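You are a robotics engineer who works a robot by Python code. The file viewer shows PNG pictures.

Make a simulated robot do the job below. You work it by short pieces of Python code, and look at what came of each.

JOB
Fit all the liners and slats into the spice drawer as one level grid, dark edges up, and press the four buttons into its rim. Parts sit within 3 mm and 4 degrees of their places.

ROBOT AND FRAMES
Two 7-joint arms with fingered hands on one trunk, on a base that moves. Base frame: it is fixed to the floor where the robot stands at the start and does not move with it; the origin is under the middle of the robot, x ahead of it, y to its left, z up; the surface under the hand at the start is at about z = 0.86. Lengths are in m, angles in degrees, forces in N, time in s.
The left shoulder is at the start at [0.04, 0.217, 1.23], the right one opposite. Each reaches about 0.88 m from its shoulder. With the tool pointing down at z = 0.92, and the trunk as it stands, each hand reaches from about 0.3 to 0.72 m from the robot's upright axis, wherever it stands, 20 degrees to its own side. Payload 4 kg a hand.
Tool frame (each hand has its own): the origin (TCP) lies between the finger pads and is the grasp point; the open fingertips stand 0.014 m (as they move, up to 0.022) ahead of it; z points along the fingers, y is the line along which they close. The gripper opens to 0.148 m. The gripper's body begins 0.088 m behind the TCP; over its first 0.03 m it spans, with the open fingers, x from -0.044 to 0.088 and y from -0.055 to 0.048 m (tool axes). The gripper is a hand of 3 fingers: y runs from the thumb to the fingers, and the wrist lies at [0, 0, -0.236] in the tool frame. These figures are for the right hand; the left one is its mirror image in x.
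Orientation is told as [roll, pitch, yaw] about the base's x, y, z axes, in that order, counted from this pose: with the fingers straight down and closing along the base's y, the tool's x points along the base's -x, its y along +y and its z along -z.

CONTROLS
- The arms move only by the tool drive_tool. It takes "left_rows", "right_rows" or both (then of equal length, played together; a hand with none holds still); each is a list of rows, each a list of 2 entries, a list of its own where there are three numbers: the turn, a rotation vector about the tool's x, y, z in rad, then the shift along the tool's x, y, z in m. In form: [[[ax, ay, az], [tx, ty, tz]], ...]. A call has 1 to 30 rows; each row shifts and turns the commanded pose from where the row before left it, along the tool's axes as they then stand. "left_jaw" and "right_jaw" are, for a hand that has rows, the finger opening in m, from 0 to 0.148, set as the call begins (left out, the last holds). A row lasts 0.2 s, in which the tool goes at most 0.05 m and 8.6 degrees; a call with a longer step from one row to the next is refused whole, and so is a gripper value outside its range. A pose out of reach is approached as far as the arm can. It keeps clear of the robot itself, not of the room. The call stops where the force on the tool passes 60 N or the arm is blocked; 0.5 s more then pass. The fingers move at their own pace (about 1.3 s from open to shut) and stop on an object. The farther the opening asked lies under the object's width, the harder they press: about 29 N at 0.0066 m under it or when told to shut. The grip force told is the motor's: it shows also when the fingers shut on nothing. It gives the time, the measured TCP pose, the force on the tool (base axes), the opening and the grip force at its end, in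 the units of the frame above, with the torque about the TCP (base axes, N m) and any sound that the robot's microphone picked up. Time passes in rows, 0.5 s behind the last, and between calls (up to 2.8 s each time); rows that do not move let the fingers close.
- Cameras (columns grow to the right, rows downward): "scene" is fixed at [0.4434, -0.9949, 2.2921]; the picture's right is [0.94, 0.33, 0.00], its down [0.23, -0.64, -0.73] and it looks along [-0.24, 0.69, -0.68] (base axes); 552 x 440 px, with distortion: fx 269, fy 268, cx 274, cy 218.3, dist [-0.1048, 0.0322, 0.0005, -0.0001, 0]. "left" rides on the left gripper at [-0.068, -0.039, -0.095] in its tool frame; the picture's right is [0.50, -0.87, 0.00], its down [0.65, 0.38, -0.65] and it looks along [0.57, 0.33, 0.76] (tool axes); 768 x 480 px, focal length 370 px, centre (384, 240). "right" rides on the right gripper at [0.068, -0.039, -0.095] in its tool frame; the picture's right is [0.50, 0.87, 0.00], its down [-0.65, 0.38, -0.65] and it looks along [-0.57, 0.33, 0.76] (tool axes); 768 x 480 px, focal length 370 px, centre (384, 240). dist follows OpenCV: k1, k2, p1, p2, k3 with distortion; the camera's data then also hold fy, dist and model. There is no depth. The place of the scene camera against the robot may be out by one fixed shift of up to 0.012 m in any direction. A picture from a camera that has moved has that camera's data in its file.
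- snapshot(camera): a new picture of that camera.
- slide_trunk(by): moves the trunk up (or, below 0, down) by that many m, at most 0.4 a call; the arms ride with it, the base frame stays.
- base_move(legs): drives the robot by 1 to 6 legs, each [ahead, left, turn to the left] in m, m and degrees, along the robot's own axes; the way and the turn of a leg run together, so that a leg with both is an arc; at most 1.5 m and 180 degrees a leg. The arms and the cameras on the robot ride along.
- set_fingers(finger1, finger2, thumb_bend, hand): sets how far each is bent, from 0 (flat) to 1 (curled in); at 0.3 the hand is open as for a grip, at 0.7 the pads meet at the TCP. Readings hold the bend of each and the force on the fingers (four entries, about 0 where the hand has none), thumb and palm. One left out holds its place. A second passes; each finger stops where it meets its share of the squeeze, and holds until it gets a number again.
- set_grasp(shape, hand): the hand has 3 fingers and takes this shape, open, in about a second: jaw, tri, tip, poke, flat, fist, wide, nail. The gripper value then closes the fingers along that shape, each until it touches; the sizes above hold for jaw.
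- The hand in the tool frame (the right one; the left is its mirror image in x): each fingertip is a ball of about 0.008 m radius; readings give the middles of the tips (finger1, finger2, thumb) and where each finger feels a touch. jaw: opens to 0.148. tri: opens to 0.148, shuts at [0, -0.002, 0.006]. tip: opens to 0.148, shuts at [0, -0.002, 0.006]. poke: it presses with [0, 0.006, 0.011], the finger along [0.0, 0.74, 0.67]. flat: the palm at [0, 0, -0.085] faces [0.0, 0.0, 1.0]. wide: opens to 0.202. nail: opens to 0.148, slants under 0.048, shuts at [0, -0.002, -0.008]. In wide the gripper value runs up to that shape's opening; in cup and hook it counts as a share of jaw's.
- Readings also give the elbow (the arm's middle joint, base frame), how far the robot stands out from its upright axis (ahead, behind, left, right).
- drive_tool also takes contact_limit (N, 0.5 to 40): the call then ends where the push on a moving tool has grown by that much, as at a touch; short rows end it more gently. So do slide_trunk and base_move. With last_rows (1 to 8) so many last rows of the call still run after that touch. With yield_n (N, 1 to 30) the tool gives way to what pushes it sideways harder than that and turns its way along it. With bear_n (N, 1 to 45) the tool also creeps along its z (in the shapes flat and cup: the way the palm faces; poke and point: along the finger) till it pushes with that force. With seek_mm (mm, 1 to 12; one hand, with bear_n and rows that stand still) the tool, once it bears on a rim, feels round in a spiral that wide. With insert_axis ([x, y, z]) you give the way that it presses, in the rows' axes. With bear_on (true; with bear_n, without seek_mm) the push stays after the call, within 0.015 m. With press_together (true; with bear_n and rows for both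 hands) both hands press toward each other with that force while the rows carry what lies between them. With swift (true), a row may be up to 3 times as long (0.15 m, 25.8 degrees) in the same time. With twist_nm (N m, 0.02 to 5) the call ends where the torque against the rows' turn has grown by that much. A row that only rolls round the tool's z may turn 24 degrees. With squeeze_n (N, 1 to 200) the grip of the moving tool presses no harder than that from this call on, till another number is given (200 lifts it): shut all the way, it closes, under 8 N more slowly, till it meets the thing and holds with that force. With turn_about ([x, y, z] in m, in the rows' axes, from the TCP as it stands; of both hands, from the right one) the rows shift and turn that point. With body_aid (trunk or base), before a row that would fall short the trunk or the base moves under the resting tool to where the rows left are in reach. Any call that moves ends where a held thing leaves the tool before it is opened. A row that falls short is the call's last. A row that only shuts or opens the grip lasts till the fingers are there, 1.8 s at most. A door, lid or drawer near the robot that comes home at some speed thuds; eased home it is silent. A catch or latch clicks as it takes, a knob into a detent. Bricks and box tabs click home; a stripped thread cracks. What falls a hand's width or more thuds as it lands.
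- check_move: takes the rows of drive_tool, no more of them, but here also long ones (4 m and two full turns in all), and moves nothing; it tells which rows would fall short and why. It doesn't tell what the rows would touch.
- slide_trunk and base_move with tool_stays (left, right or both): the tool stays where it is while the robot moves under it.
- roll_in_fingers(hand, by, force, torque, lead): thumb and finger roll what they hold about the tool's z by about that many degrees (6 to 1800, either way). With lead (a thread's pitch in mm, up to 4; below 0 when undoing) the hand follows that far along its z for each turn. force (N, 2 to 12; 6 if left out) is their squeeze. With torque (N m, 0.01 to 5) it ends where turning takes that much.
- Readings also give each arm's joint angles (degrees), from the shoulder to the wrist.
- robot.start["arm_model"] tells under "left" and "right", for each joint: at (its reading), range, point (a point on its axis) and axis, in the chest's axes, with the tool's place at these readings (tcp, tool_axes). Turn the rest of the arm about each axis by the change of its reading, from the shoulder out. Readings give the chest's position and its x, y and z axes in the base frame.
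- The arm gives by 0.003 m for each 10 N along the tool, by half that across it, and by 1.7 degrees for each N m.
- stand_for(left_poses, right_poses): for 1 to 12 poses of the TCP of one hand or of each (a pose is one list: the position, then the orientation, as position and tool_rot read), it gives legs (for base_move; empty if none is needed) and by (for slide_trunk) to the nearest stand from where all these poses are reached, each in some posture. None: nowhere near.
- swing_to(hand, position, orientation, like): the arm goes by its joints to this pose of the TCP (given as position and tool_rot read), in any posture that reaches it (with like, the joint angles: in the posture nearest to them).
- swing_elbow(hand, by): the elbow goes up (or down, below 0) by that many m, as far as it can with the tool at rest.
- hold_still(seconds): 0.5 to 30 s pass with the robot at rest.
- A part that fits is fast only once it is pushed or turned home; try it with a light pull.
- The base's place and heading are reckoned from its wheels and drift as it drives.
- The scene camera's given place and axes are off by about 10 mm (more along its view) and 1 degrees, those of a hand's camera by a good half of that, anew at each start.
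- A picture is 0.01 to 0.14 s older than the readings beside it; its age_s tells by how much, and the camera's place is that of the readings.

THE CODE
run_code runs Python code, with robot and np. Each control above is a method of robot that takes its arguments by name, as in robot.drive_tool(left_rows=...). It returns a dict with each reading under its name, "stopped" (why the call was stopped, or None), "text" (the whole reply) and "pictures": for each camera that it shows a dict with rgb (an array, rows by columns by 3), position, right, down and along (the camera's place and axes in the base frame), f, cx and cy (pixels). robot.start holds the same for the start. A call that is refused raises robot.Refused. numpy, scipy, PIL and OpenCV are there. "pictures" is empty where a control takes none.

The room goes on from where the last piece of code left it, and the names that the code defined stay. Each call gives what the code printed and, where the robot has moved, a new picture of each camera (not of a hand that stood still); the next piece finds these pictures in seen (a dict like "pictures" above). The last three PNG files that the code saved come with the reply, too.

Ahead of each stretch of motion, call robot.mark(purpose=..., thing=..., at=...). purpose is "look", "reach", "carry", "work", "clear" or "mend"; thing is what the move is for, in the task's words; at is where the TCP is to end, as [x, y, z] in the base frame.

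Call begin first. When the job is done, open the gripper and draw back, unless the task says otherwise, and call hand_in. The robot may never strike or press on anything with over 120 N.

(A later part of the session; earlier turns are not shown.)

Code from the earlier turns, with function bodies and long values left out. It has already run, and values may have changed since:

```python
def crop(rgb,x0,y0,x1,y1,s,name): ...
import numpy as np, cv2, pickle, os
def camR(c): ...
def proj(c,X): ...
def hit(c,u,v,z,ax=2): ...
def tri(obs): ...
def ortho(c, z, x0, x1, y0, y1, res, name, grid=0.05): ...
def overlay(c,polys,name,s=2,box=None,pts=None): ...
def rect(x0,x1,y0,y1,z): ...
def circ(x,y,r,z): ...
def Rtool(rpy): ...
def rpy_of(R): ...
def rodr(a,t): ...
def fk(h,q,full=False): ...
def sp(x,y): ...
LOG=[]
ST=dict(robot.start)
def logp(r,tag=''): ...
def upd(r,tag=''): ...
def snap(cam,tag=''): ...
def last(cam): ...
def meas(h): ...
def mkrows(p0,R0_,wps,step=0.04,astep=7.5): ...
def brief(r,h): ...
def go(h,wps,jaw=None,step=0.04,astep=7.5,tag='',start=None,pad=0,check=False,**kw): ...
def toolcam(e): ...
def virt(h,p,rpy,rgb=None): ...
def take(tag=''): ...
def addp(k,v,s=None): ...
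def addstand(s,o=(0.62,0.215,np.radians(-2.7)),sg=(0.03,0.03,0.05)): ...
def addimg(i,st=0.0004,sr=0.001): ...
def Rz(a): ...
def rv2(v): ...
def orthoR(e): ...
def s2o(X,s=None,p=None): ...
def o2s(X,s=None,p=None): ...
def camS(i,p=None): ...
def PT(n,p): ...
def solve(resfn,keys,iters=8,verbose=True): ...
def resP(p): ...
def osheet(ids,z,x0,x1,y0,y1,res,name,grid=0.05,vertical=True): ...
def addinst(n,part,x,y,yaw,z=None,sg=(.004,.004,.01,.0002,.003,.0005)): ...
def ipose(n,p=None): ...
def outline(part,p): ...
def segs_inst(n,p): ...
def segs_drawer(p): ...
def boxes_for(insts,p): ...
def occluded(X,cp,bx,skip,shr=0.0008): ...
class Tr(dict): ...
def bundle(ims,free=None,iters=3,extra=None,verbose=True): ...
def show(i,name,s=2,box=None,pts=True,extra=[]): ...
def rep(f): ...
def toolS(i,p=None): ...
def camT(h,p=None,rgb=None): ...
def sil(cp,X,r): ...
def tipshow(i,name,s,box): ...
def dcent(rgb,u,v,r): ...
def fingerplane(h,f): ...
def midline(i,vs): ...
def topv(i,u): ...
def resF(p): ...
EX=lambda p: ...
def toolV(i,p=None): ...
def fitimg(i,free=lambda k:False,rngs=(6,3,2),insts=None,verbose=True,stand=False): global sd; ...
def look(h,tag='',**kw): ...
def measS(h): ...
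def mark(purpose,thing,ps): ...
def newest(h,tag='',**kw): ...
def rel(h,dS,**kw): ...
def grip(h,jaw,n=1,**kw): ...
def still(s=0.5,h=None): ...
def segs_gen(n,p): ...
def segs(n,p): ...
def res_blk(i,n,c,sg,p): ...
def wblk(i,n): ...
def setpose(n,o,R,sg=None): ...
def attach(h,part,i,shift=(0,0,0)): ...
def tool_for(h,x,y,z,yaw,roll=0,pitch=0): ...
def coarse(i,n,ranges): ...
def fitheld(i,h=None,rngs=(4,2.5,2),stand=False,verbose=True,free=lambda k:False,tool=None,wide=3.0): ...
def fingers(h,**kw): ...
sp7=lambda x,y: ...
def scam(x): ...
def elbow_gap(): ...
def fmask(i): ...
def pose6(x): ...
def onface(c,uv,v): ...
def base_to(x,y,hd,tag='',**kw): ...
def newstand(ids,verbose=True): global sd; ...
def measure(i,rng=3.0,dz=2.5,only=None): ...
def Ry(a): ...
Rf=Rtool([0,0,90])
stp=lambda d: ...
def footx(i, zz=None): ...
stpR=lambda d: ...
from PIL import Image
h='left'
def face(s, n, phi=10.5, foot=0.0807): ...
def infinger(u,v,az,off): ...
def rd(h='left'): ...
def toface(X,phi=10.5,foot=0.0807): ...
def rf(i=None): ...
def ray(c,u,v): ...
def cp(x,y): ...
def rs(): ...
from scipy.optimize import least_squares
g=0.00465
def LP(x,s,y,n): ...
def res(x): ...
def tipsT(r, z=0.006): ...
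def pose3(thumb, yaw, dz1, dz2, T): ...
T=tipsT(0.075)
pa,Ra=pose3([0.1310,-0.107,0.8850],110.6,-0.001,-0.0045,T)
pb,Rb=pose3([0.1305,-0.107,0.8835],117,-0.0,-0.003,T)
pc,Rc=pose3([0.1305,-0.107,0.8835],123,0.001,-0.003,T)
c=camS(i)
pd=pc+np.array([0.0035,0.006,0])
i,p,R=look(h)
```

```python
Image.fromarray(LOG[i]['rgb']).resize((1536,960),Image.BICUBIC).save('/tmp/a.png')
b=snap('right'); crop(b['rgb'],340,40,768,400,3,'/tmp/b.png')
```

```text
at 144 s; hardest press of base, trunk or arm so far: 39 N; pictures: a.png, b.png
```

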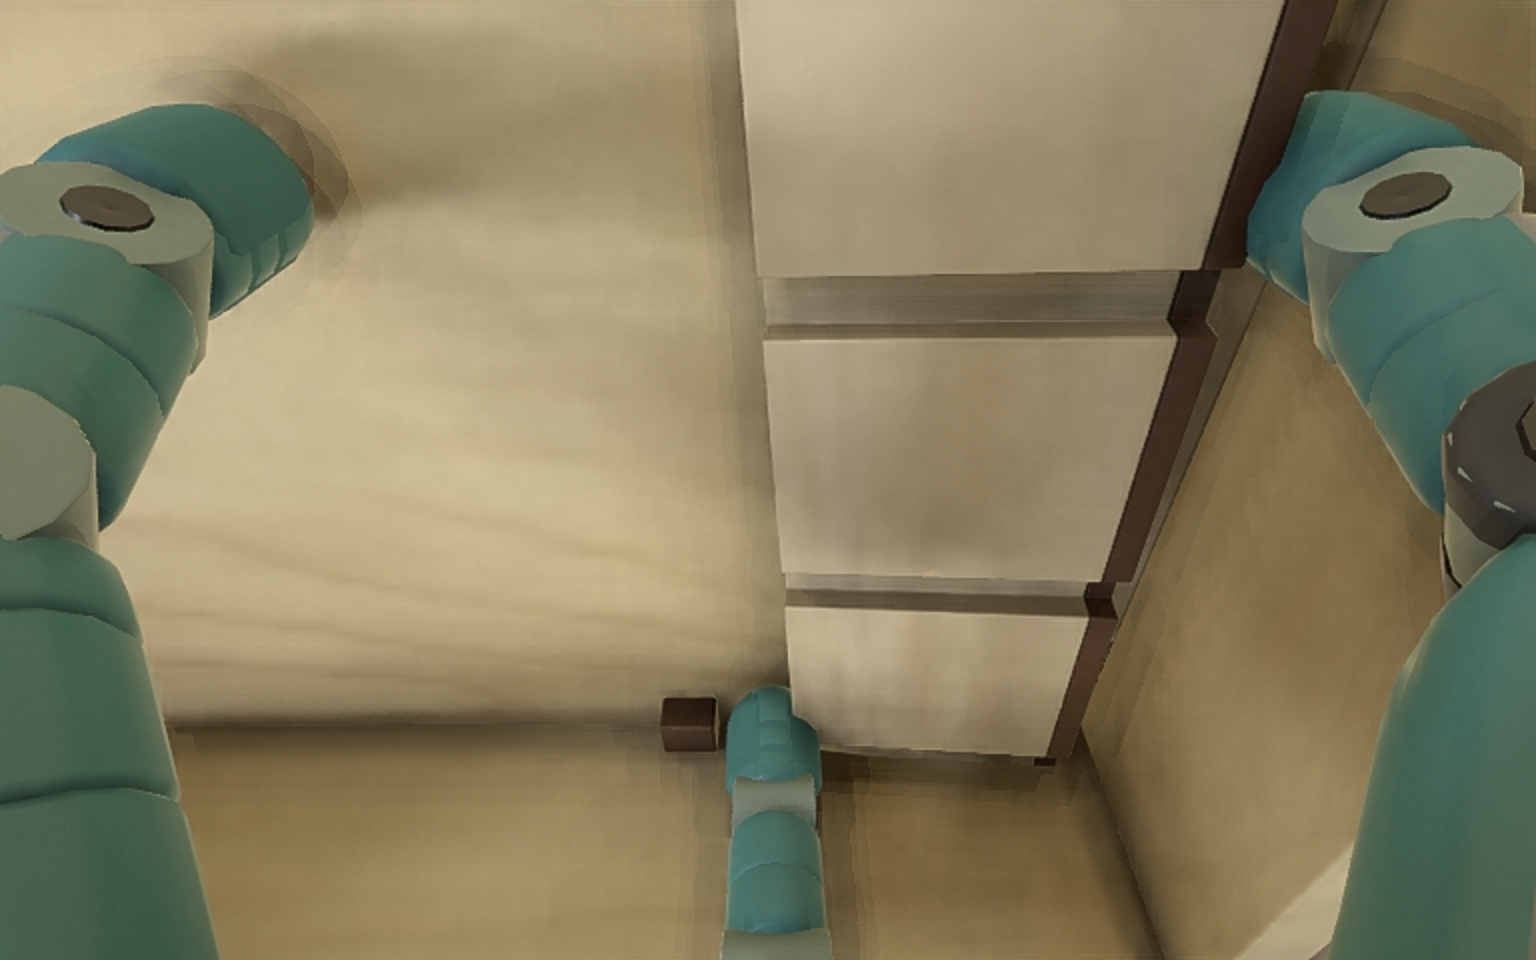

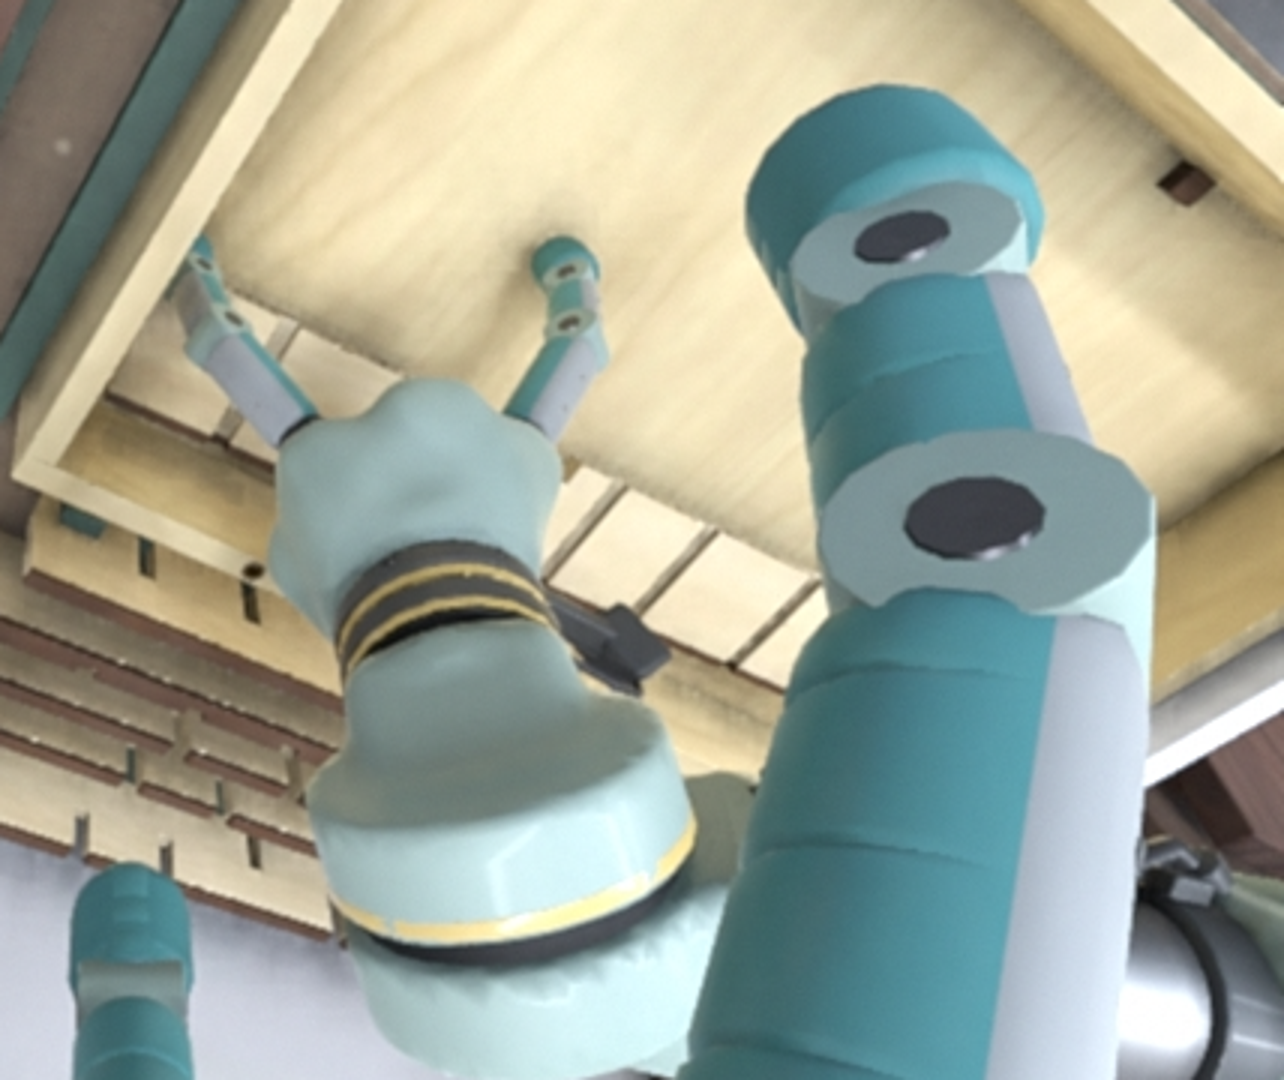

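```python
c=camS(i)
def h2(x,y): return (x/2-0.25,y/2-0.25)
print('bottom edge',[np.round(hit(c,*h2(*uv),0.8830),4) for uv in [(736,0),(758,276),(763,341),(782,573),(786,606),(791,690)]])
for z in (0.8832,0.8917):
    print('top edge',z,[np.round(hit(c,*h2(*uv),z),4) for uv in [(1338,0),(1245,267),(1217,337),(1133,582),(1116,617),(1069,757)]])
cr=camS(80)
def h3(x,y): return (340+x/3-0.33,40+y/3-0.33)
for z in (0.8832,0.8917):
    print('right cam top',z,[np.round(hit(cr,*h3(*uv),z),4) for uv in [(108,397),(222,446),(737,668)]])
print('right cam bottom',[np.round(hit(cr,*h3(*uv),0.883),4) for uv in [(297,321),(583,464),(627,486),(718,533),(818,582)]])
```

```text
bottom edge [array([ 0.0634, -0.0859,  0.883 ]), array([ 0.0647, -0.1166,  0.883 ]), array([ 0.065 , -0.1263,  0.883 ]), array([ 0.0671, -0.1732,  0.883 ]), array([ 0.0677, -0.1822,  0.883 ]), array([ 0.0685, -0.2089,  0.883 ])]
top edge 0.8832 [array([ 0.1264, -0.0874,  0.8832]), array([ 0.1279, -0.1166,  0.8832]), array([ 0.1279, -0.1268,  0.8832]), array([ 0.1305, -0.1763,  0.8832]), array([ 0.1301, -0.1859,  0.8832]), array([ 0.1327, -0.2354,  0.8832])]
top edge 0.8917 [array([ 0.121 , -0.0863,  0.8917]), array([ 0.1223, -0.1128,  0.8917]), array([ 0.1223, -0.1221,  0.8917]), array([ 0.1247, -0.167 ,  0.8917]), array([ 0.1243, -0.1758,  0.8917]), array([ 0.1267, -0.2207,  0.8917])]
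right cam top 0.8832 [array([ 0.1308, -0.2222,  0.8832]), array([ 0.1281, -0.1697,  0.8832]), array([0.1133, 0.1233, 0.8832])]
right cam top 0.8917 [array([ 0.1264, -0.2246,  0.8917]), array([ 0.1238, -0.1732,  0.8917]), array([0.1094, 0.1135, 0.8917])]
right cam bottom [array([ 0.0666, -0.1749,  0.883 ]), array([ 0.0615, -0.0311,  0.883 ]), array([ 0.0606, -0.0062,  0.883 ]), array([0.0592, 0.0485, 0.883 ]), array([0.0566, 0.112 , 0.883 ])]
at 144 s; hardest press of base, trunk or arm so far: 39 N; pictures: none, as the robot has not moved
```

```python
T=tipsT(0.075)
pe,Re=pose3([0.1300,-0.107,0.8815],110,0.003,0.003,T)
pf,Rf2=pose3([0.1175,-0.107,0.8795],110,0.004,0.004,T)
print([np.round(pf+Rf2@t,4) for t in T])
mark('mend','fallen long liner',pf)
r=go(h,[(pe,Re,0.008),(pf,Rf2,0.0025)],start=(pd+np.array([0.0005,-0.0005,0.0005]),Rc),contact_limit=28,astep=4)
rd()
i,p,R=look(h); rs()
```

```text
[array([-0.0104, -0.0844,  0.8835]), array([ 0.0341, -0.2065,  0.8835]), array([ 0.1175, -0.107 ,  0.8795])]
t 146.2 left [0.6703, 0.0862, 0.8884] [1.3, 0.3, 105.7] F [13.7, -3.1, 2.1] T [0.03, -0.23, -0.53] w 0.1345 gf 0.0 q [80.4, -4.7, -96.1, 68.6, -125.7, 97.2, 64.1] chest z 1.2352 stopped: None
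    left joints allow a turn about the tool's z of: [240.0, -120.0]
    hardest press of base, trunk or arm so far: 39 N
    stops so far: 4
tips [[-0.0645, 0.0378, 0.0055], [0.0647, 0.0375, 0.0064], [-0.0005, -0.079, 0.0046]] w 0.1345 ff [0.0, 0.0, 0.0, 0.0, 13.9, 0.0] bend [0.34, 0.34, 0.34]
left_touch: [-, -, [-0.0013, -0.0738, 0.0027]]
n 167 median |r| 0.160 {97: (167, 0.16)}
img 97 tool(vision) [ 0.0548 -0.1333  0.888 ] [  1.28   0.39 108.73] minus reading [ 1.  -1.8 -0.4] [-0.02  0.09 -0.01]
tip [-0.0018 -0.0844  0.8829]
tip [ 0.0399 -0.2067  0.8828]
tip [ 0.1293 -0.1075  0.8816]
touch [ 0.1242 -0.1084  0.8836]
at 146 s; hardest press of base, trunk or arm so far: 39 N; pictures: scene, left
```

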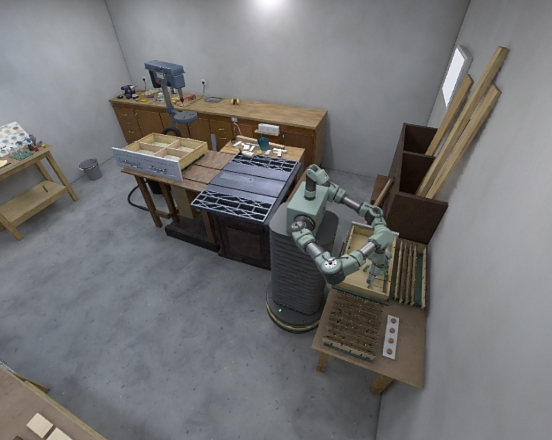

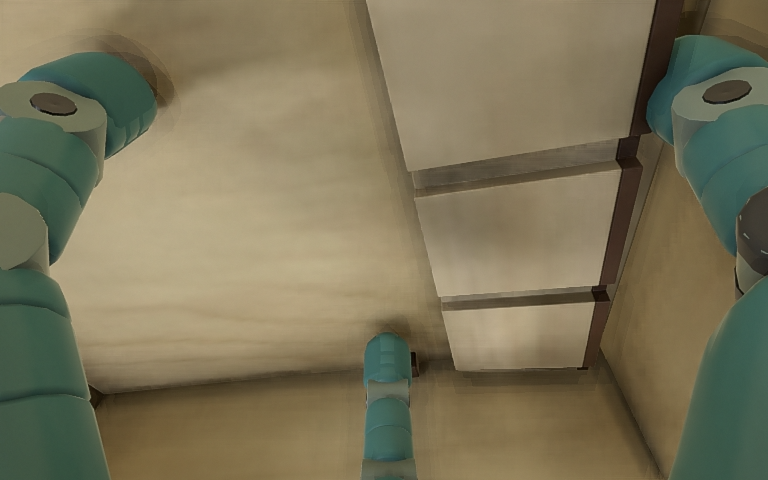

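```python
pg=pf+np.array([-0.005,0.0025,-0.0012])
mark('mend','fallen long liner',pg)
r=go(h,[(pg,Rf2,0.0015)],start=(pf,Rf2),contact_limit=25)
rd()
i,p,R=look(h); rs()
Image.fromarray(LOG[i]['rgb']).save('/tmp/a.png')
```

```text
t 147.7 left [0.671, 0.0885, 0.8883] [0.9, 0.5, 105.1] F [20.3, -5.7, 2.2] T [0.04, -0.26, -0.79] w 0.1344 gf 0.1 q [80.5, -4.1, -96.2, 70.0, -126.1, 97.0, 64.4] chest z 1.2352 stopped: None
    left joints allow a turn about the tool's z of: [240.0, -120.0]
    hardest press of base, trunk or arm so far: 39 N
    stops so far: 4
tips [[-0.0645, 0.0378, 0.0055], [0.0647, 0.0375, 0.0064], [-0.0003, -0.0787, 0.0045]] w 0.1344 ff [0.0, 0.1, 0.1, 0.0, 21.1, 0.0] bend [0.34, 0.34, 0.34]
left_touch: [-, -, [-0.0008, -0.0744, 0.0041]]
n 80 median |r| 0.153 {98: (80, 0.15)}
img 98 tool(vision) [ 0.0522 -0.1315  0.888 ] [  1.     0.56 108.08] minus reading [-2.2 -2.3 -0.3] [ 0.1   0.06 -0.07]
tip [-0.0039 -0.082   0.8825]
tip [ 0.0365 -0.2047  0.8828]
tip [ 0.1268 -0.1069  0.8821]
touch [ 0.1226 -0.1077  0.8826]
at 148 s; hardest press of base, trunk or arm so far: 39 N; pictures: scene, a.png
```

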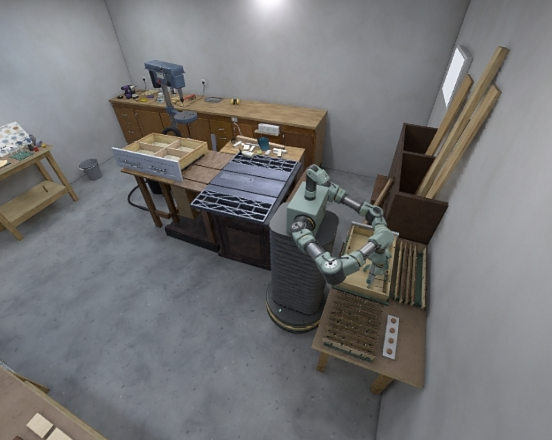

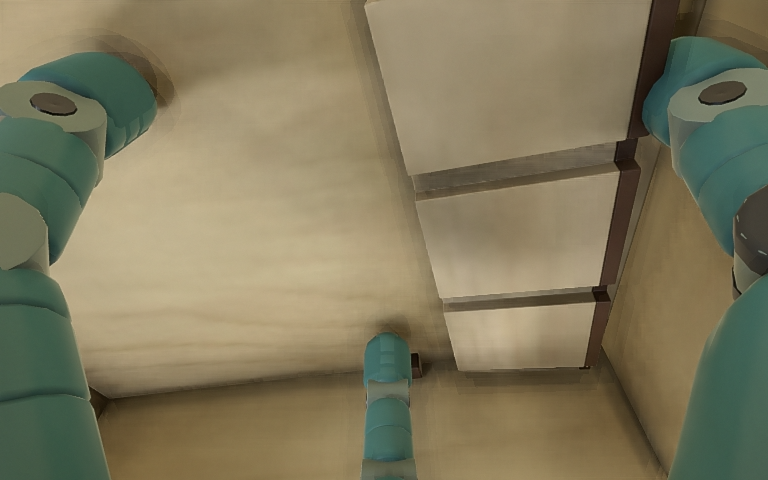

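```python
i0=i
r=still(6,h)
rd()
i,p,R=look(h); rs()
A=np.hstack([LOG[k]['rgb'][300:400,380:640] for k in (97,)]+[LOG[k]['rgb'][300:400,380:640] for k in ()])
A=np.vstack([LOG[k]['rgb'][300:400,380:640] for k in (97,i0,i)])
Image.fromarray(A).resize((260*4,300*4),Image.BICUBIC).save('/tmp/a.png')
```

```text
t 153.7 left [0.6708, 0.088, 0.8889] [0.8, 0.6, 105.2] F [23.8, -5.3, 2.5] T [0.03, -0.35, -0.83] w 0.1335 gf 0.1 q [80.6, -4.1, -96.2, 70.1, -126.2, 96.9, 64.5] chest z 1.2352 stopped: None
    hardest press of base, trunk or arm so far: 39 N
    stops so far: 4
   tips [[-0.0645, 0.0378, 0.0055], [0.0647, 0.0375, 0.0064], [-0.0002, -0.0757, 0.0057]] ff [0.0, 0.1, 0.0, 0.0, 24.1, 0.0] bend [0.34, 0.34, 0.34]
tips [[-0.0645, 0.0378, 0.0055], [0.0647, 0.0375, 0.0064], [-0.0002, -0.0757, 0.0057]] w 0.1335 ff [0.0, 0.1, 0.0, 0.0, 24.1, 0.0] bend [0.34, 0.34, 0.34]
left_touch: [-, -, [-0.0009, -0.0714, 0.0033]]
n 162 median |r| 0.128 {99: (162, 0.13)}
img 99 tool(vision) [ 0.056  -0.1302  0.8891] [  0.55   0.69 108.17] minus reading [ 1.8 -0.5  0.2] [-0.25  0.09 -0.08]
tip [-1.000e-04 -8.080e-02  8.832e-01]
tip [ 0.0405 -0.2035  0.8838]
tip [ 0.1278 -0.1065  0.8827]
touch [ 0.1235 -0.1072  0.8851]
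at 154 s; hardest press of base, trunk or arm so far: 39 N; pictures: scene, a.png
```

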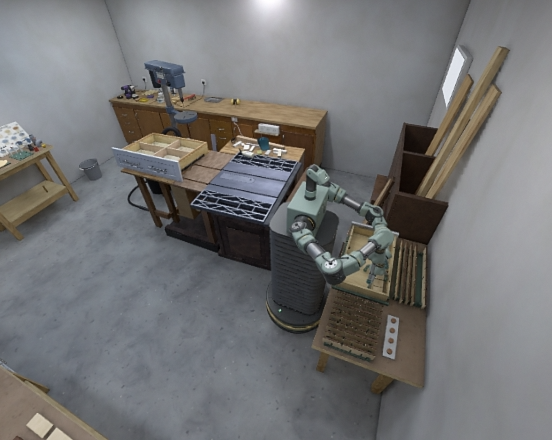

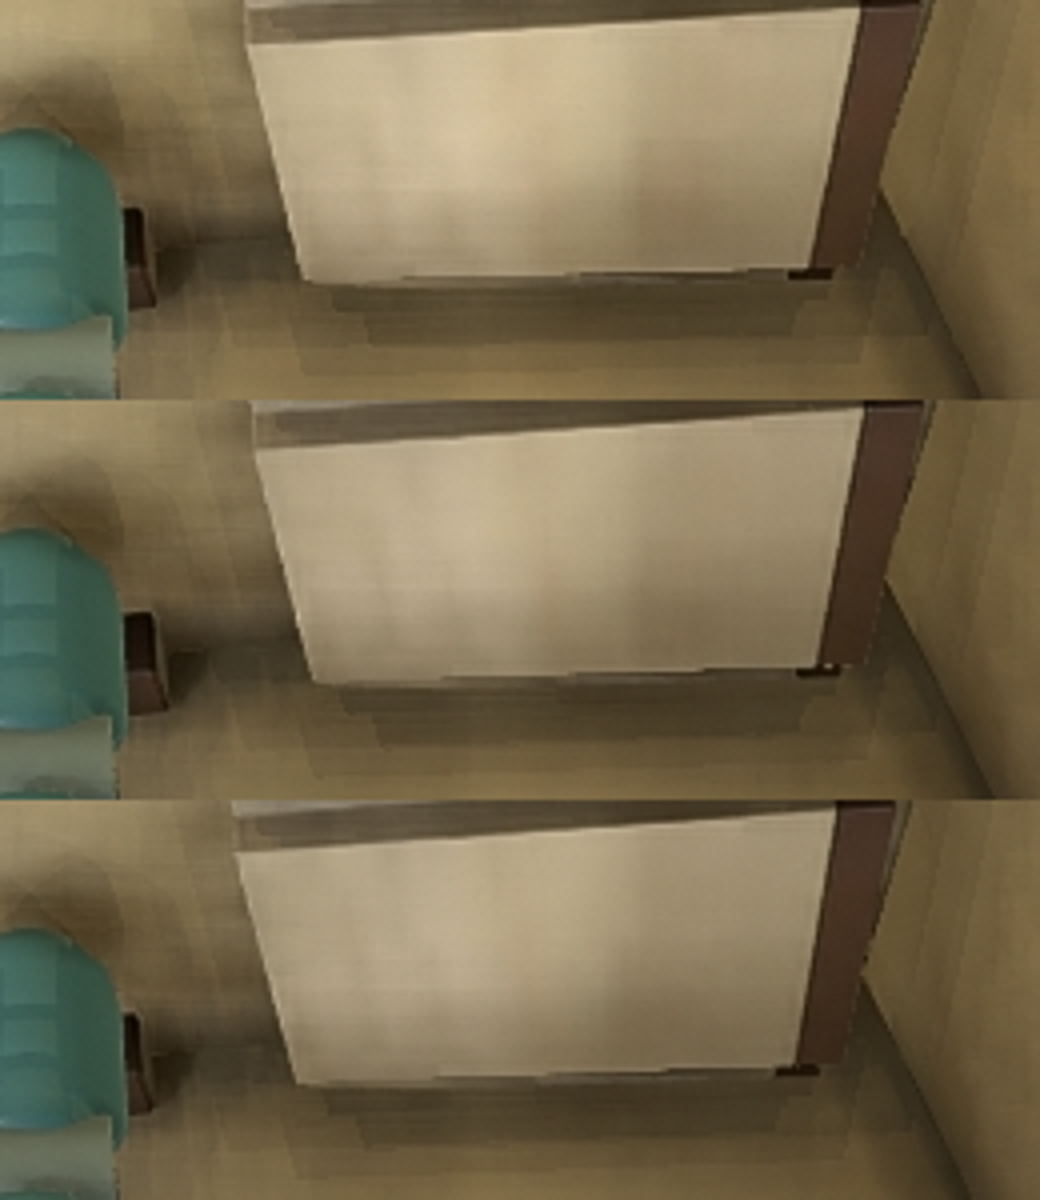

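```python
def lever(b,X=0.1285,z=0.8812,Y=-0.1055):
    Rm=Ry(b)@Rf2
    return np.array([X,Y,z])-Rm@T[2],Rm
p1,R1=lever(9)
mark('mend','fallen long liner',p1)
r=go(h,[(p1,R1,0.004)],start=(pg,Rf2),astep=1.5)
rd()
i,p,R=look(h); rs()
Image.fromarray(LOG[i]['rgb']).save('/tmp/a.png')
```

```text
t 155.4 left [0.6766, 0.0863, 0.9007] [8.7, -1.9, 107.1] F [-4.0, 3.7, 0.8] T [-0.19, -1.39, 0.3] w 0.1333 gf 0.1 q [81.2, -8.1, -95.4, 54.9, -118.1, 101.6, 52.1] chest z 1.2357 stopped: None
    left joints allow a turn about the tool's z of: [220.0, -130.0]
    hardest press of base, trunk or arm so far: 39 N
    stops so far: 4
tips [[-0.0645, 0.0378, 0.0055], [0.0647, 0.0375, 0.0064], [0.0006, -0.0719, 0.0077]] w 0.1333 ff [0.1, 0.1, 0.1, 0.0, 52.0, 0.0] bend [0.34, 0.34, 0.34]
left_touch: [-, -, [0.0035, -0.0768, -0.042]]
n 404 median |r| 0.339 {100: (404, 0.34)}
img 100 tool(vision) [ 0.0625 -0.1312  0.9003] [  8.57  -1.76 110.11] minus reading [ 2.4 -0.1 -0.4] [-0.13  0.14 -0.04]
tip [ 0.0045 -0.0838  0.9025]
tip [ 0.049  -0.205   0.8976]
tip [ 0.1282 -0.1072  0.882 ]
touch [ 0.1412 -0.1071  0.9303]
at 155 s; hardest press of base, trunk or arm so far: 39 N; pictures: scene, left, a.png
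```

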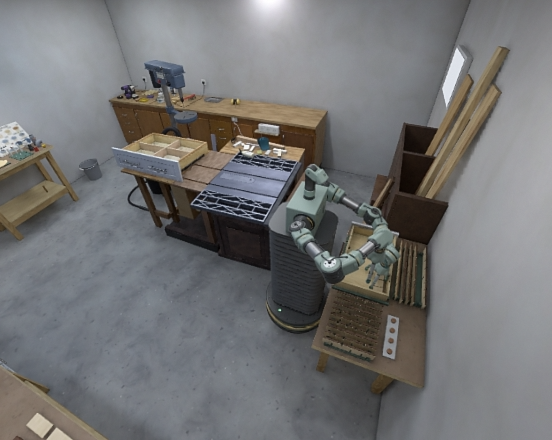

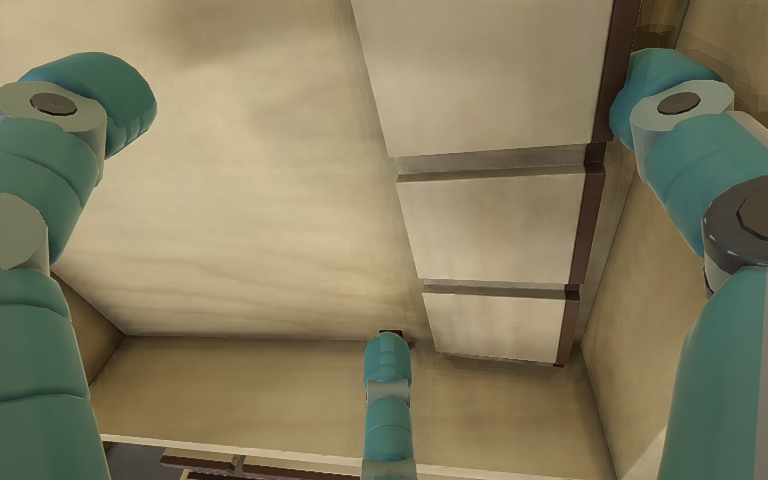

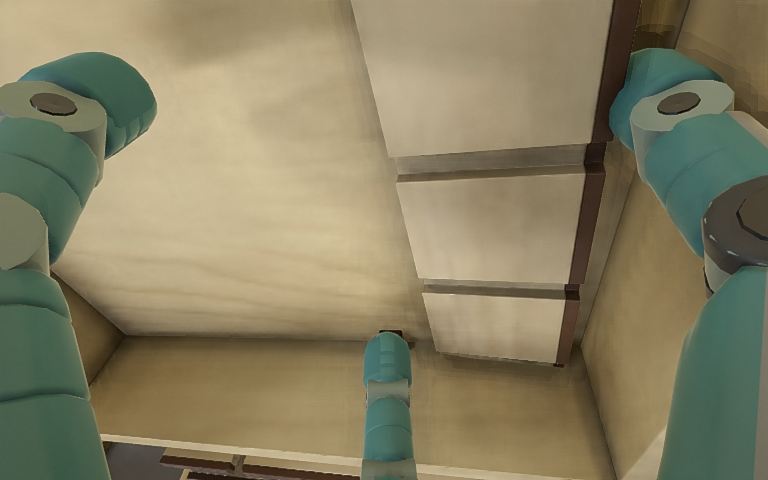

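```python
piv=np.array([0.1398,-0.107,0.9315])
def about(p0,R0,Rm,piv,d=(0,0,0)):
    return piv+Rm@(p0-piv)+np.array(d),Rm@R0
p2,R2=about(p1,R1,Ry(2.5),piv,(-0.001,0.002,0))
mark('mend','fallen long liner',p2)
r=go(h,[(p2,R2,0.002)],start=(p1,R1),astep=0.9)
rd()
i,p,R=look(h); rs()
Image.fromarray(LOG[i]['rgb']).save('/tmp/a.png')
```

```text
t 156.5 left [0.6754, 0.0874, 0.9024] [11.1, -2.6, 106.8] F [-7.4, 0.3, -0.3] T [-0.34, -1.44, 0.26] w 0.133 gf 0.1 q [81.3, -8.7, -95.3, 52.4, -116.3, 103.3, 49.1] chest z 1.2346 stopped: None
    left joints allow a turn about the tool's z of: [210.0, -140.0]
    hardest press of base, trunk or arm so far: 39 N
    stops so far: 4
tips [[-0.0645, 0.0378, 0.0055], [0.0647, 0.0375, 0.0064], [-0.0003, -0.0768, 0.0057]] w 0.133 ff [0.1, 0.0, 0.0, 0.0, 61.2, 0.0] bend [0.34, 0.34, 0.34]
left_touch: [-, -, [0.0028, -0.0785, -0.0434]]
n 503 median |r| 0.383 {101: (503, 0.38)}
img 101 tool(vision) [ 0.0592 -0.1322  0.9019] [ 10.94  -2.44 109.78] minus reading [ 0.4 -2.2 -0.5] [-0.16  0.16 -0.07]
tip [ 0.0015 -0.0846  0.9064]
tip [ 0.0453 -0.206   0.8999]
tip [ 0.1288 -0.106   0.8817]
touch [ 0.1408 -0.1071  0.9294]
at 156 s; hardest press of base, trunk or arm so far: 39 N; pictures: scene, left, a.png
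```

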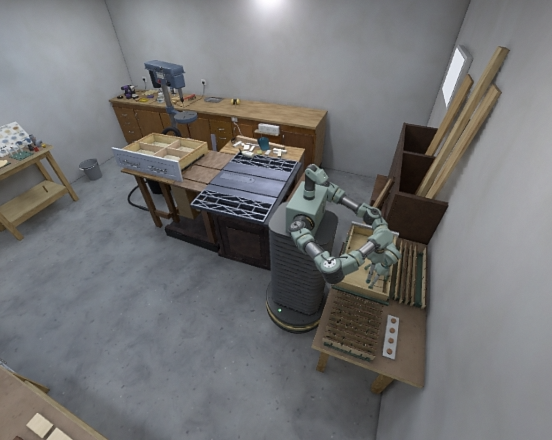

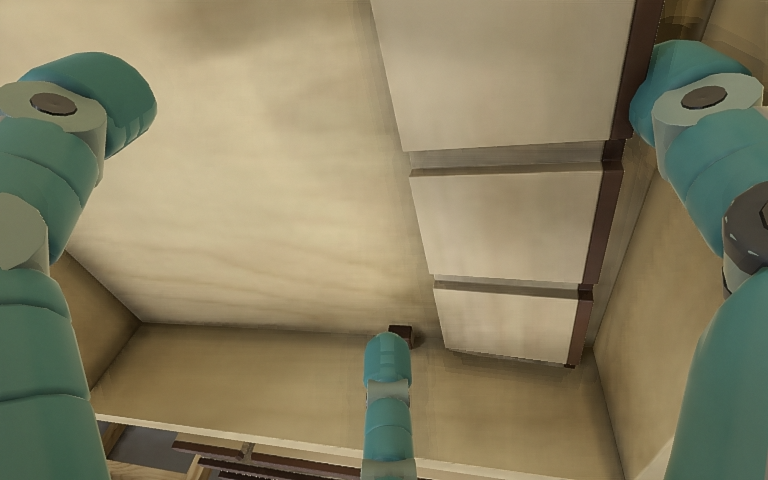

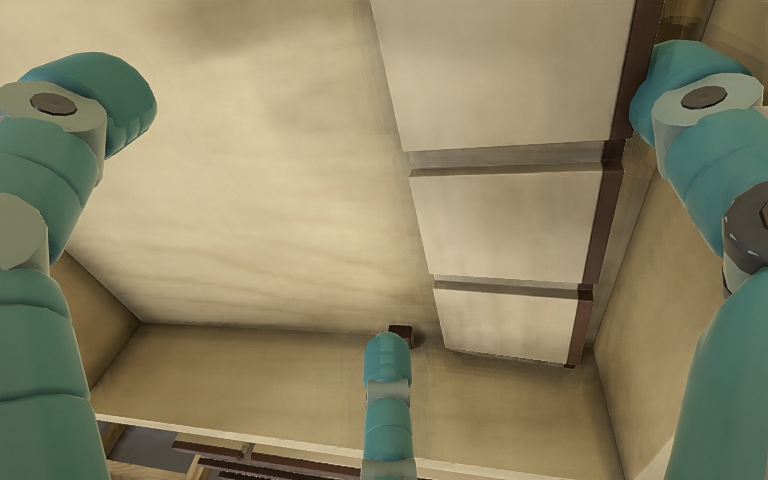

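```python
p3,R3=about(p2,R2,Ry(3),piv,(-0.002,0.0015,0))
mark('mend','fallen long liner',p3)
r=go(h,[(p3,R3,0.002)],start=(p2,R2),astep=0.8,pad=2)
rd()
i,p,R=look(h); rs()
```

```text
t 158.2 left [0.672, 0.0858, 0.9059] [13.9, -3.2, 106.3] F [-6.2, 1.1, -4.1] T [-0.45, -1.59, 0.23] w 0.1338 gf 0.1 q [81.5, -10.0, -95.5, 48.2, -114.1, 105.7, 44.6] chest z 1.2363 stopped: None
    left joints allow a turn about the tool's z of: [210.0, -140.0]
    hardest press of base, trunk or arm so far: 39 N
    stops so far: 4
tips [[-0.0645, 0.0378, 0.0055], [0.0647, 0.0375, 0.0064], [-0.0004, -0.0804, 0.0048]] w 0.1338 ff [0.0, 0.0, 0.0, 0.0, 77.2, 0.0] bend [0.34, 0.34, 0.34]
left_touch: [-, -, [0.0034, -0.0782, -0.046]]
n 639 median |r| 0.393 {102: (639, 0.39)}
img 102 tool(vision) [ 0.0565 -0.1324  0.9059] [ 13.93  -3.15 109.43] minus reading [ 1.  -0.6  0. ] [0.03 0.05 0.08]
tip [-7.000e-04 -8.450e-02  9.132e-01]
tip [ 0.0423 -0.2061  0.9052]
tip [ 0.1284 -0.1052  0.8819]
touch [ 0.1401 -0.108   0.9315]
at 158 s; hardest press of base, trunk or arm so far: 39 N; pictures: scene, left
```

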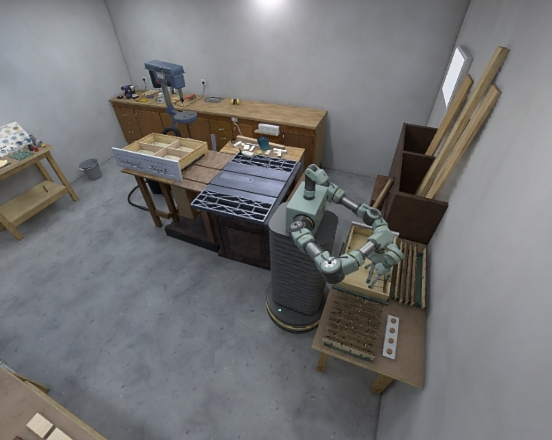

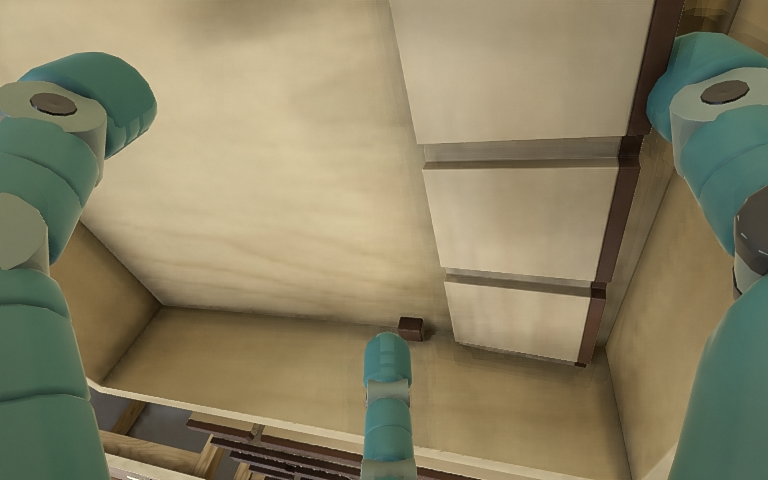

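```python
r=still(0.5,h)
rd()
i,p,R=look(h); rs()
```

```text
t 158.7 left [0.6722, 0.0858, 0.9057] [13.7, -3.3, 106.4] F [-6.4, 1.6, -4.6] T [-0.5, -1.66, 0.2] w 0.1332 gf 0.1 q [81.5, -9.9, -95.5, 48.4, -114.2, 105.5, 45.0] chest z 1.2363 stopped: None
    hardest press of base, trunk or arm so far: 39 N
    stops so far: 4
   tips [[-0.0645, 0.0378, 0.0055], [0.0647, 0.0375, 0.0064], [-0.0004, -0.0804, 0.0048]] ff [0.0, 0.0, 0.1, 0.1, 81.2, 0.0] bend [0.34, 0.34, 0.34]
tips [[-0.0645, 0.0378, 0.0055], [0.0647, 0.0375, 0.0064], [-0.0004, -0.0804, 0.0048]] w 0.1332 ff [0.0, 0.0, 0.1, 0.1, 81.2, 0.0] bend [0.34, 0.34, 0.34]
left_touch: [-, -, [0.0033, -0.0784, -0.0457]]
n 627 median |r| 0.431 {103: (627, 0.43)}
img 103 tool(vision) [ 0.0567 -0.1323  0.9058] [ 13.71  -3.17 109.54] minus reading [ 1.  -0.5  0.1] [0.01 0.13 0.09]
tip [-6.000e-04 -8.460e-02  9.129e-01]
tip [ 0.0426 -0.2061  0.9049]
tip [ 0.1286 -0.105   0.8821]
touch [ 0.1402 -0.1077  0.9314]
at 159 s; hardest press of base, trunk or arm so far: 39 N; pictures: scene
```

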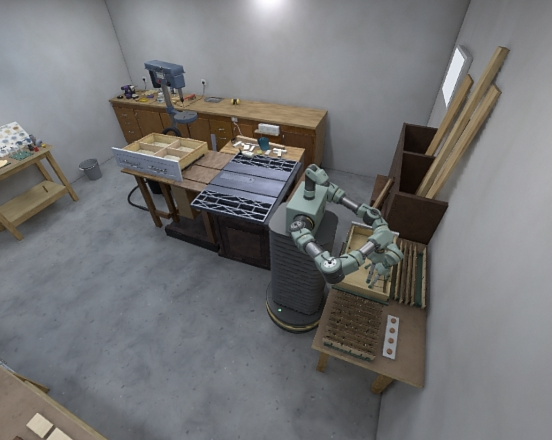

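```python
Image.fromarray(LOG[97]['rgb'][:400,340:720]).resize((380*3,400*3),Image.BICUBIC).save('/tmp/a.png')
b=snap('right'); crop(b['rgb'],340,40,768,400,3,'/tmp/b.png')
crop(LOG[i]['rgb'],380,260,640,400,5,'/tmp/c.png')
```

```text
at 159 s; hardest press of base, trunk or arm so far: 39 N; pictures: a.png, b.png, c.png
```

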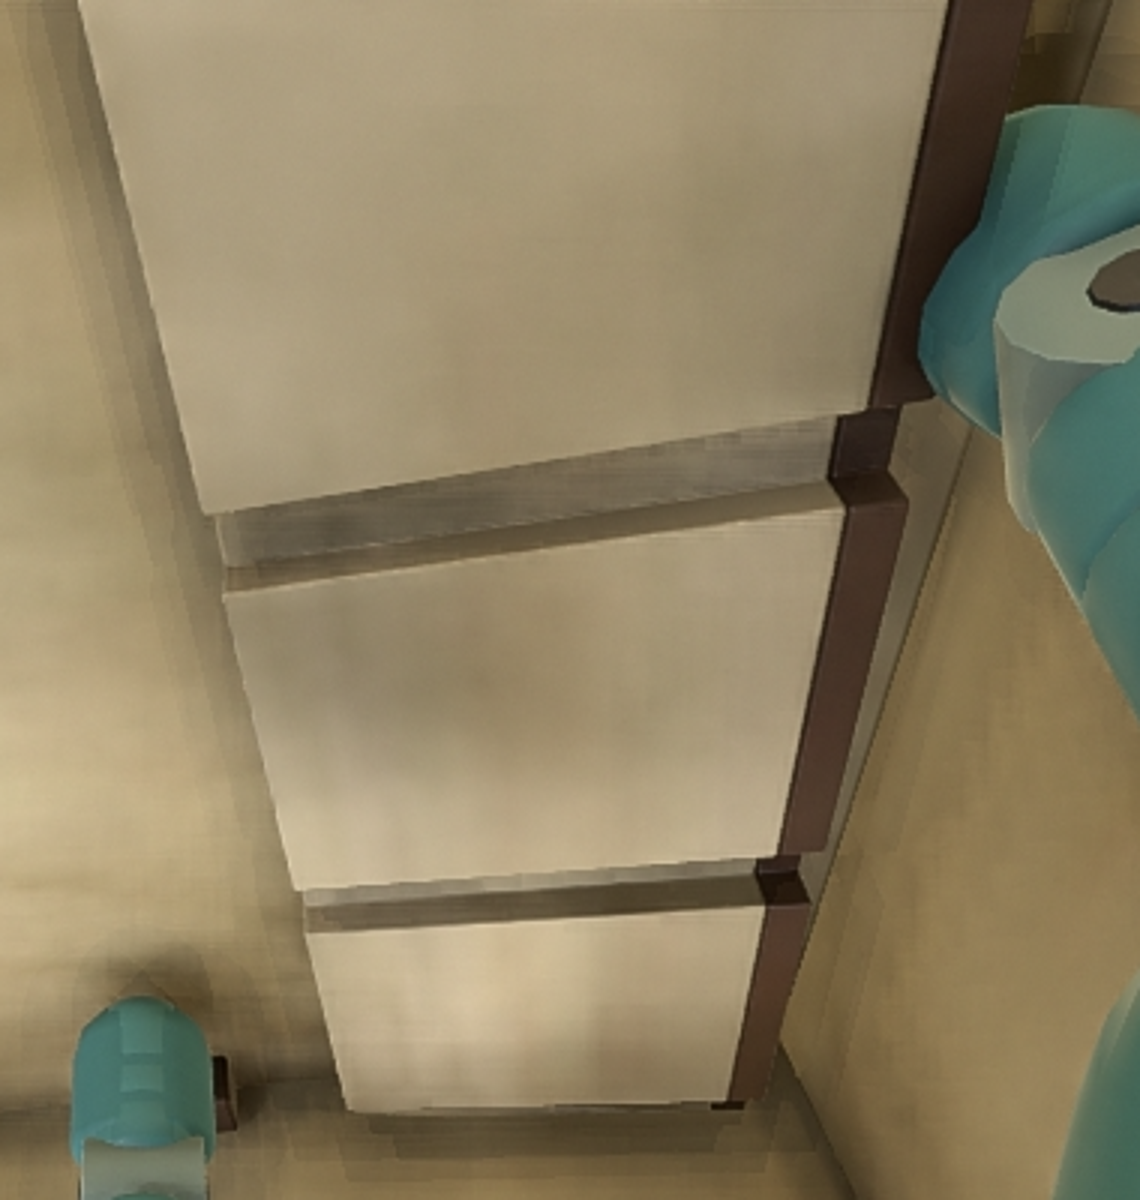

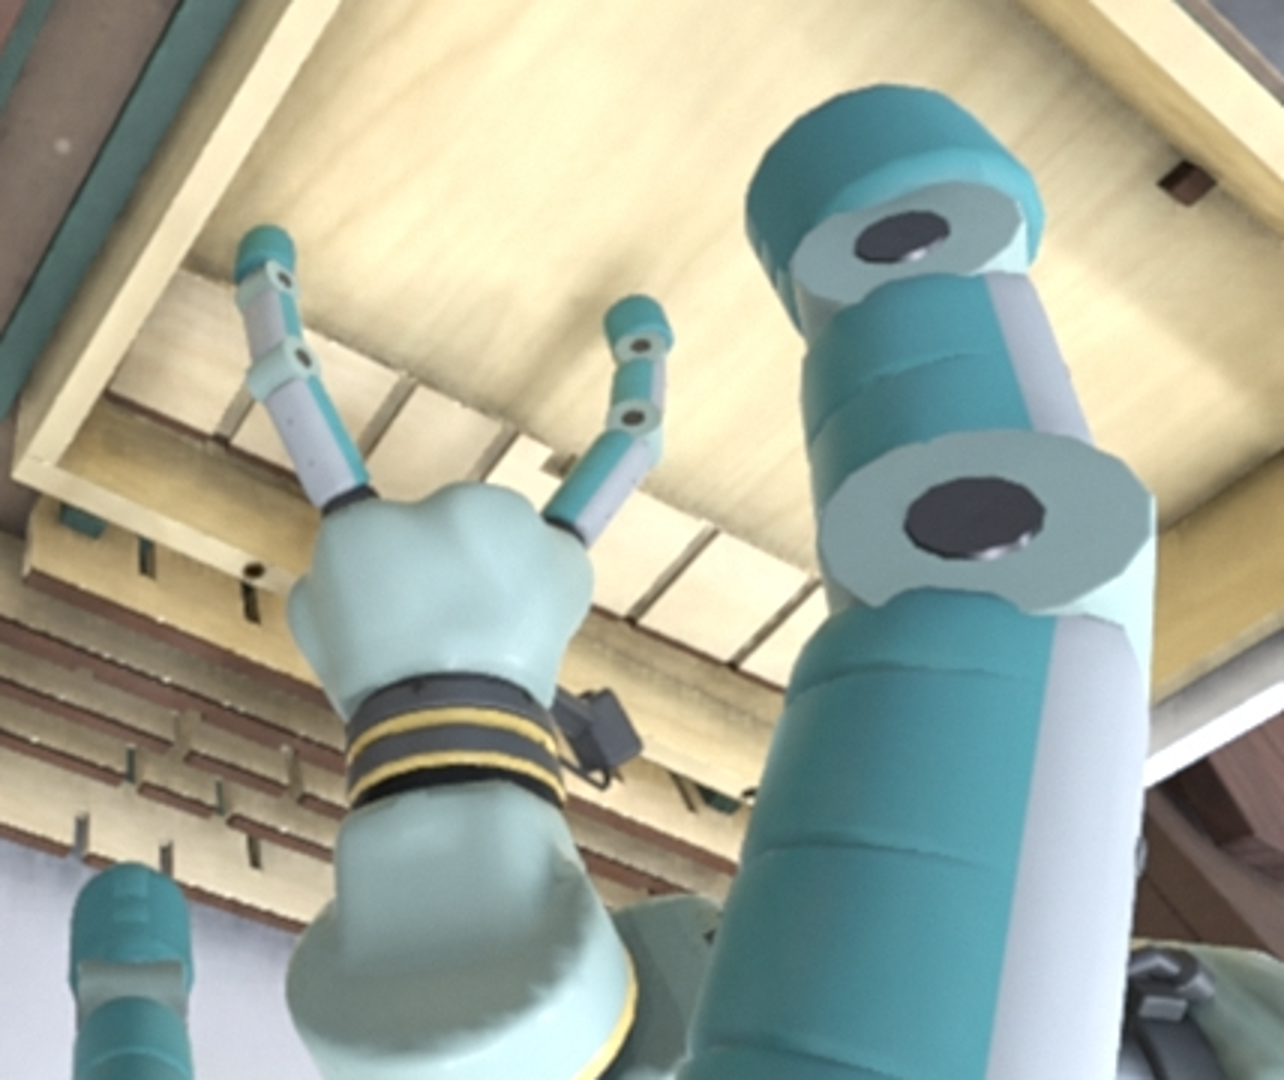

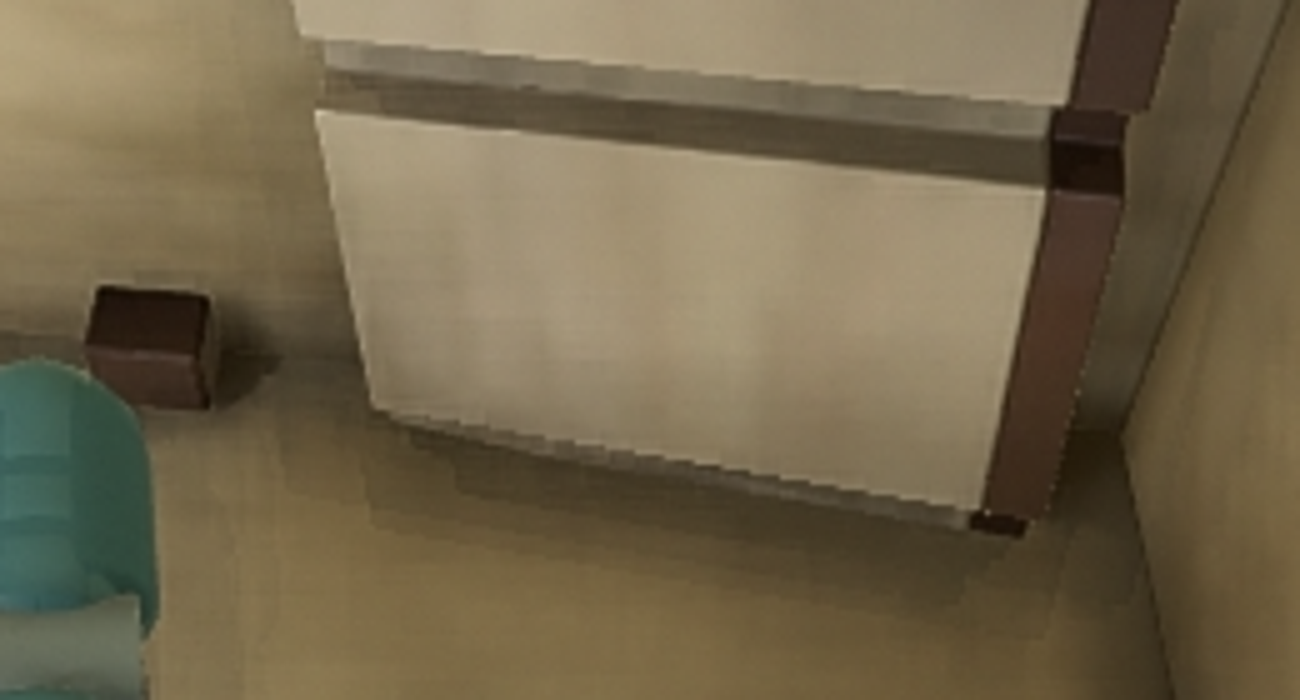

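```python
c97=camS(97); cr=camS(80)
def a3(x,y): return np.array([340+(x+.5)/3-.5,(y+.5)/3-.5])
def b3(x,y): return np.array([340+(x+.5)/3-.5,40+(y+.5)/3-.5])
ptsA=[((203,514),0,-0.1201+g),((223,596),0,-0.1201-g),((295,890),0,-0.176+g),((305,932),0,-0.176-g),((346,1110),0,-0.2266),
 ((869,406),.0558,-0.1201+g),((845,508),.0558,-0.1201-g),((779,855),.0558,-0.176+g),((765,906),.0558,-0.176-g),((728,1102),.0558,-0.2266),
 ((908,498),.06,-0.1201-g-.0006),((825,850),.06,-0.176+g+.0006),((811,903),.06,-0.176-g-.0006)]
ptsB=[((418,381),0,-0.1201+g),((521,434),0,-0.0683+g),((719,532),0,0.0459+g),((820,582),0,0.1119+g),((230,441),.058,-0.176+g),((637,621),.058,0.0459+g),((739,666),.058,0.1119+g)]
def res(x):
    r=[]
    for uv,s,y in ptsA: r+=list(proj(c97,LP(x,s,y,0.012))-a3(*uv))
    for uv,s,y in ptsB: r+=list(proj(cr,LP(x,s,y,0.012))-b3(*uv))
    return np.array(r)
so=least_squares(res,[0.061,0,0.8712,0.08,0,0.04],loss='soft_l1')
x=so.x; print(x[:3],np.degrees(x[3:]),np.round(np.abs(res(x)).mean(),2)); print(np.round(res(x),1))
for s,y,n in [(0,-.236,0),(0,0,0),(0,.236,0),(.06,-.2392,0),(.06,-.038,0),(.06,.2392,0),(.06,.2392,.007),(.06,.02,.012),(0.01,-.2392,0),(0.01,-.2392,0.007)]:
    print(s,y,n,np.round(LP(x,s,y,n),4))
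```

```text
[ 0.06103241 -0.0021649   0.86966869] [ 5.52254935 -0.43744866  2.20149081] 0.9
[-0.8  0.4 -1.  -0.5 -1.1  0.  -0.9  0.8 -0.4 -0.2  0.9  0.7  2.4 -0.9
  0.8 -0.5  2.1 -0.6  1.2 -0.9 -0.8  1.8 -0.5 -1.  -0.5  0.6  0.1 -0.2
 -0.6 -1.3 -0.2 -1.2  0.4 -1.  -1.6  1.2 -2.3  0.7 -2.8  0.5]
0 -0.236 0 [ 0.0701 -0.238   0.8715]
0 0 0 [ 0.061  -0.0022  0.8697]
0 0.236 0 [0.052  0.2337 0.8679]
0.06 -0.2392 0 [ 0.1299 -0.2388  0.8773]
0.06 -0.038 0 [ 0.1222 -0.0378  0.8757]
0.06 0.2392 0 [0.1115 0.2392 0.8736]
0.06 0.2392 0.007 [0.1108 0.2392 0.8806]
0.06 0.02 0.012 [0.1188 0.0202 0.8872]
0.01 -0.2392 0 [ 0.0802 -0.2408  0.8725]
0.01 -0.2392 0.007 [ 0.0795 -0.2408  0.8794]
at 159 s; hardest press of base, trunk or arm so far: 39 N; pictures: none, as the robot has not moved
```

```python
Tc=tipsT(0.053)
Rcat=Ry(-10)@Rf
def byfing(Xf,Y,zf_,Rm,T): return np.array([Xf,Y,zf_])-Rm@((T[0]+T[1])/2)
pcat=byfing(0.040,0.14,0.903,Rcat,Tc)
print(pcat,[np.round(pcat+Rcat@t,4) for t in Tc])
p0,R0=lever(0,X=0.1275)
up=p0+np.array([-0.002,0,0.028])
wp=[(p2,R2,0.01),(p0,R0,0.01),(up,R0,0.015),(pcat+np.array([-0.004,0,0]),Rcat)]
rr=go(h,wp,start=(p3,R3),check=True,astep=5)
print(elbow_gap())
```

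```text
[0.06505552 0.14       0.91351052] [array([0.04  , 0.1859, 0.903 ]), array([0.04  , 0.0941, 0.903 ]), array([0.1183, 0.14  , 0.9168])]
13 every row is in reach
left fingertips at the last pose, as now bent (base frame): [[0.661, 0.425, 0.901], [0.654, 0.295, 0.901], [0.773, 0.353, 0.922]]
0.259
at 159 s; hardest press of base, trunk or arm so far: 39 N; pictures: scene
```

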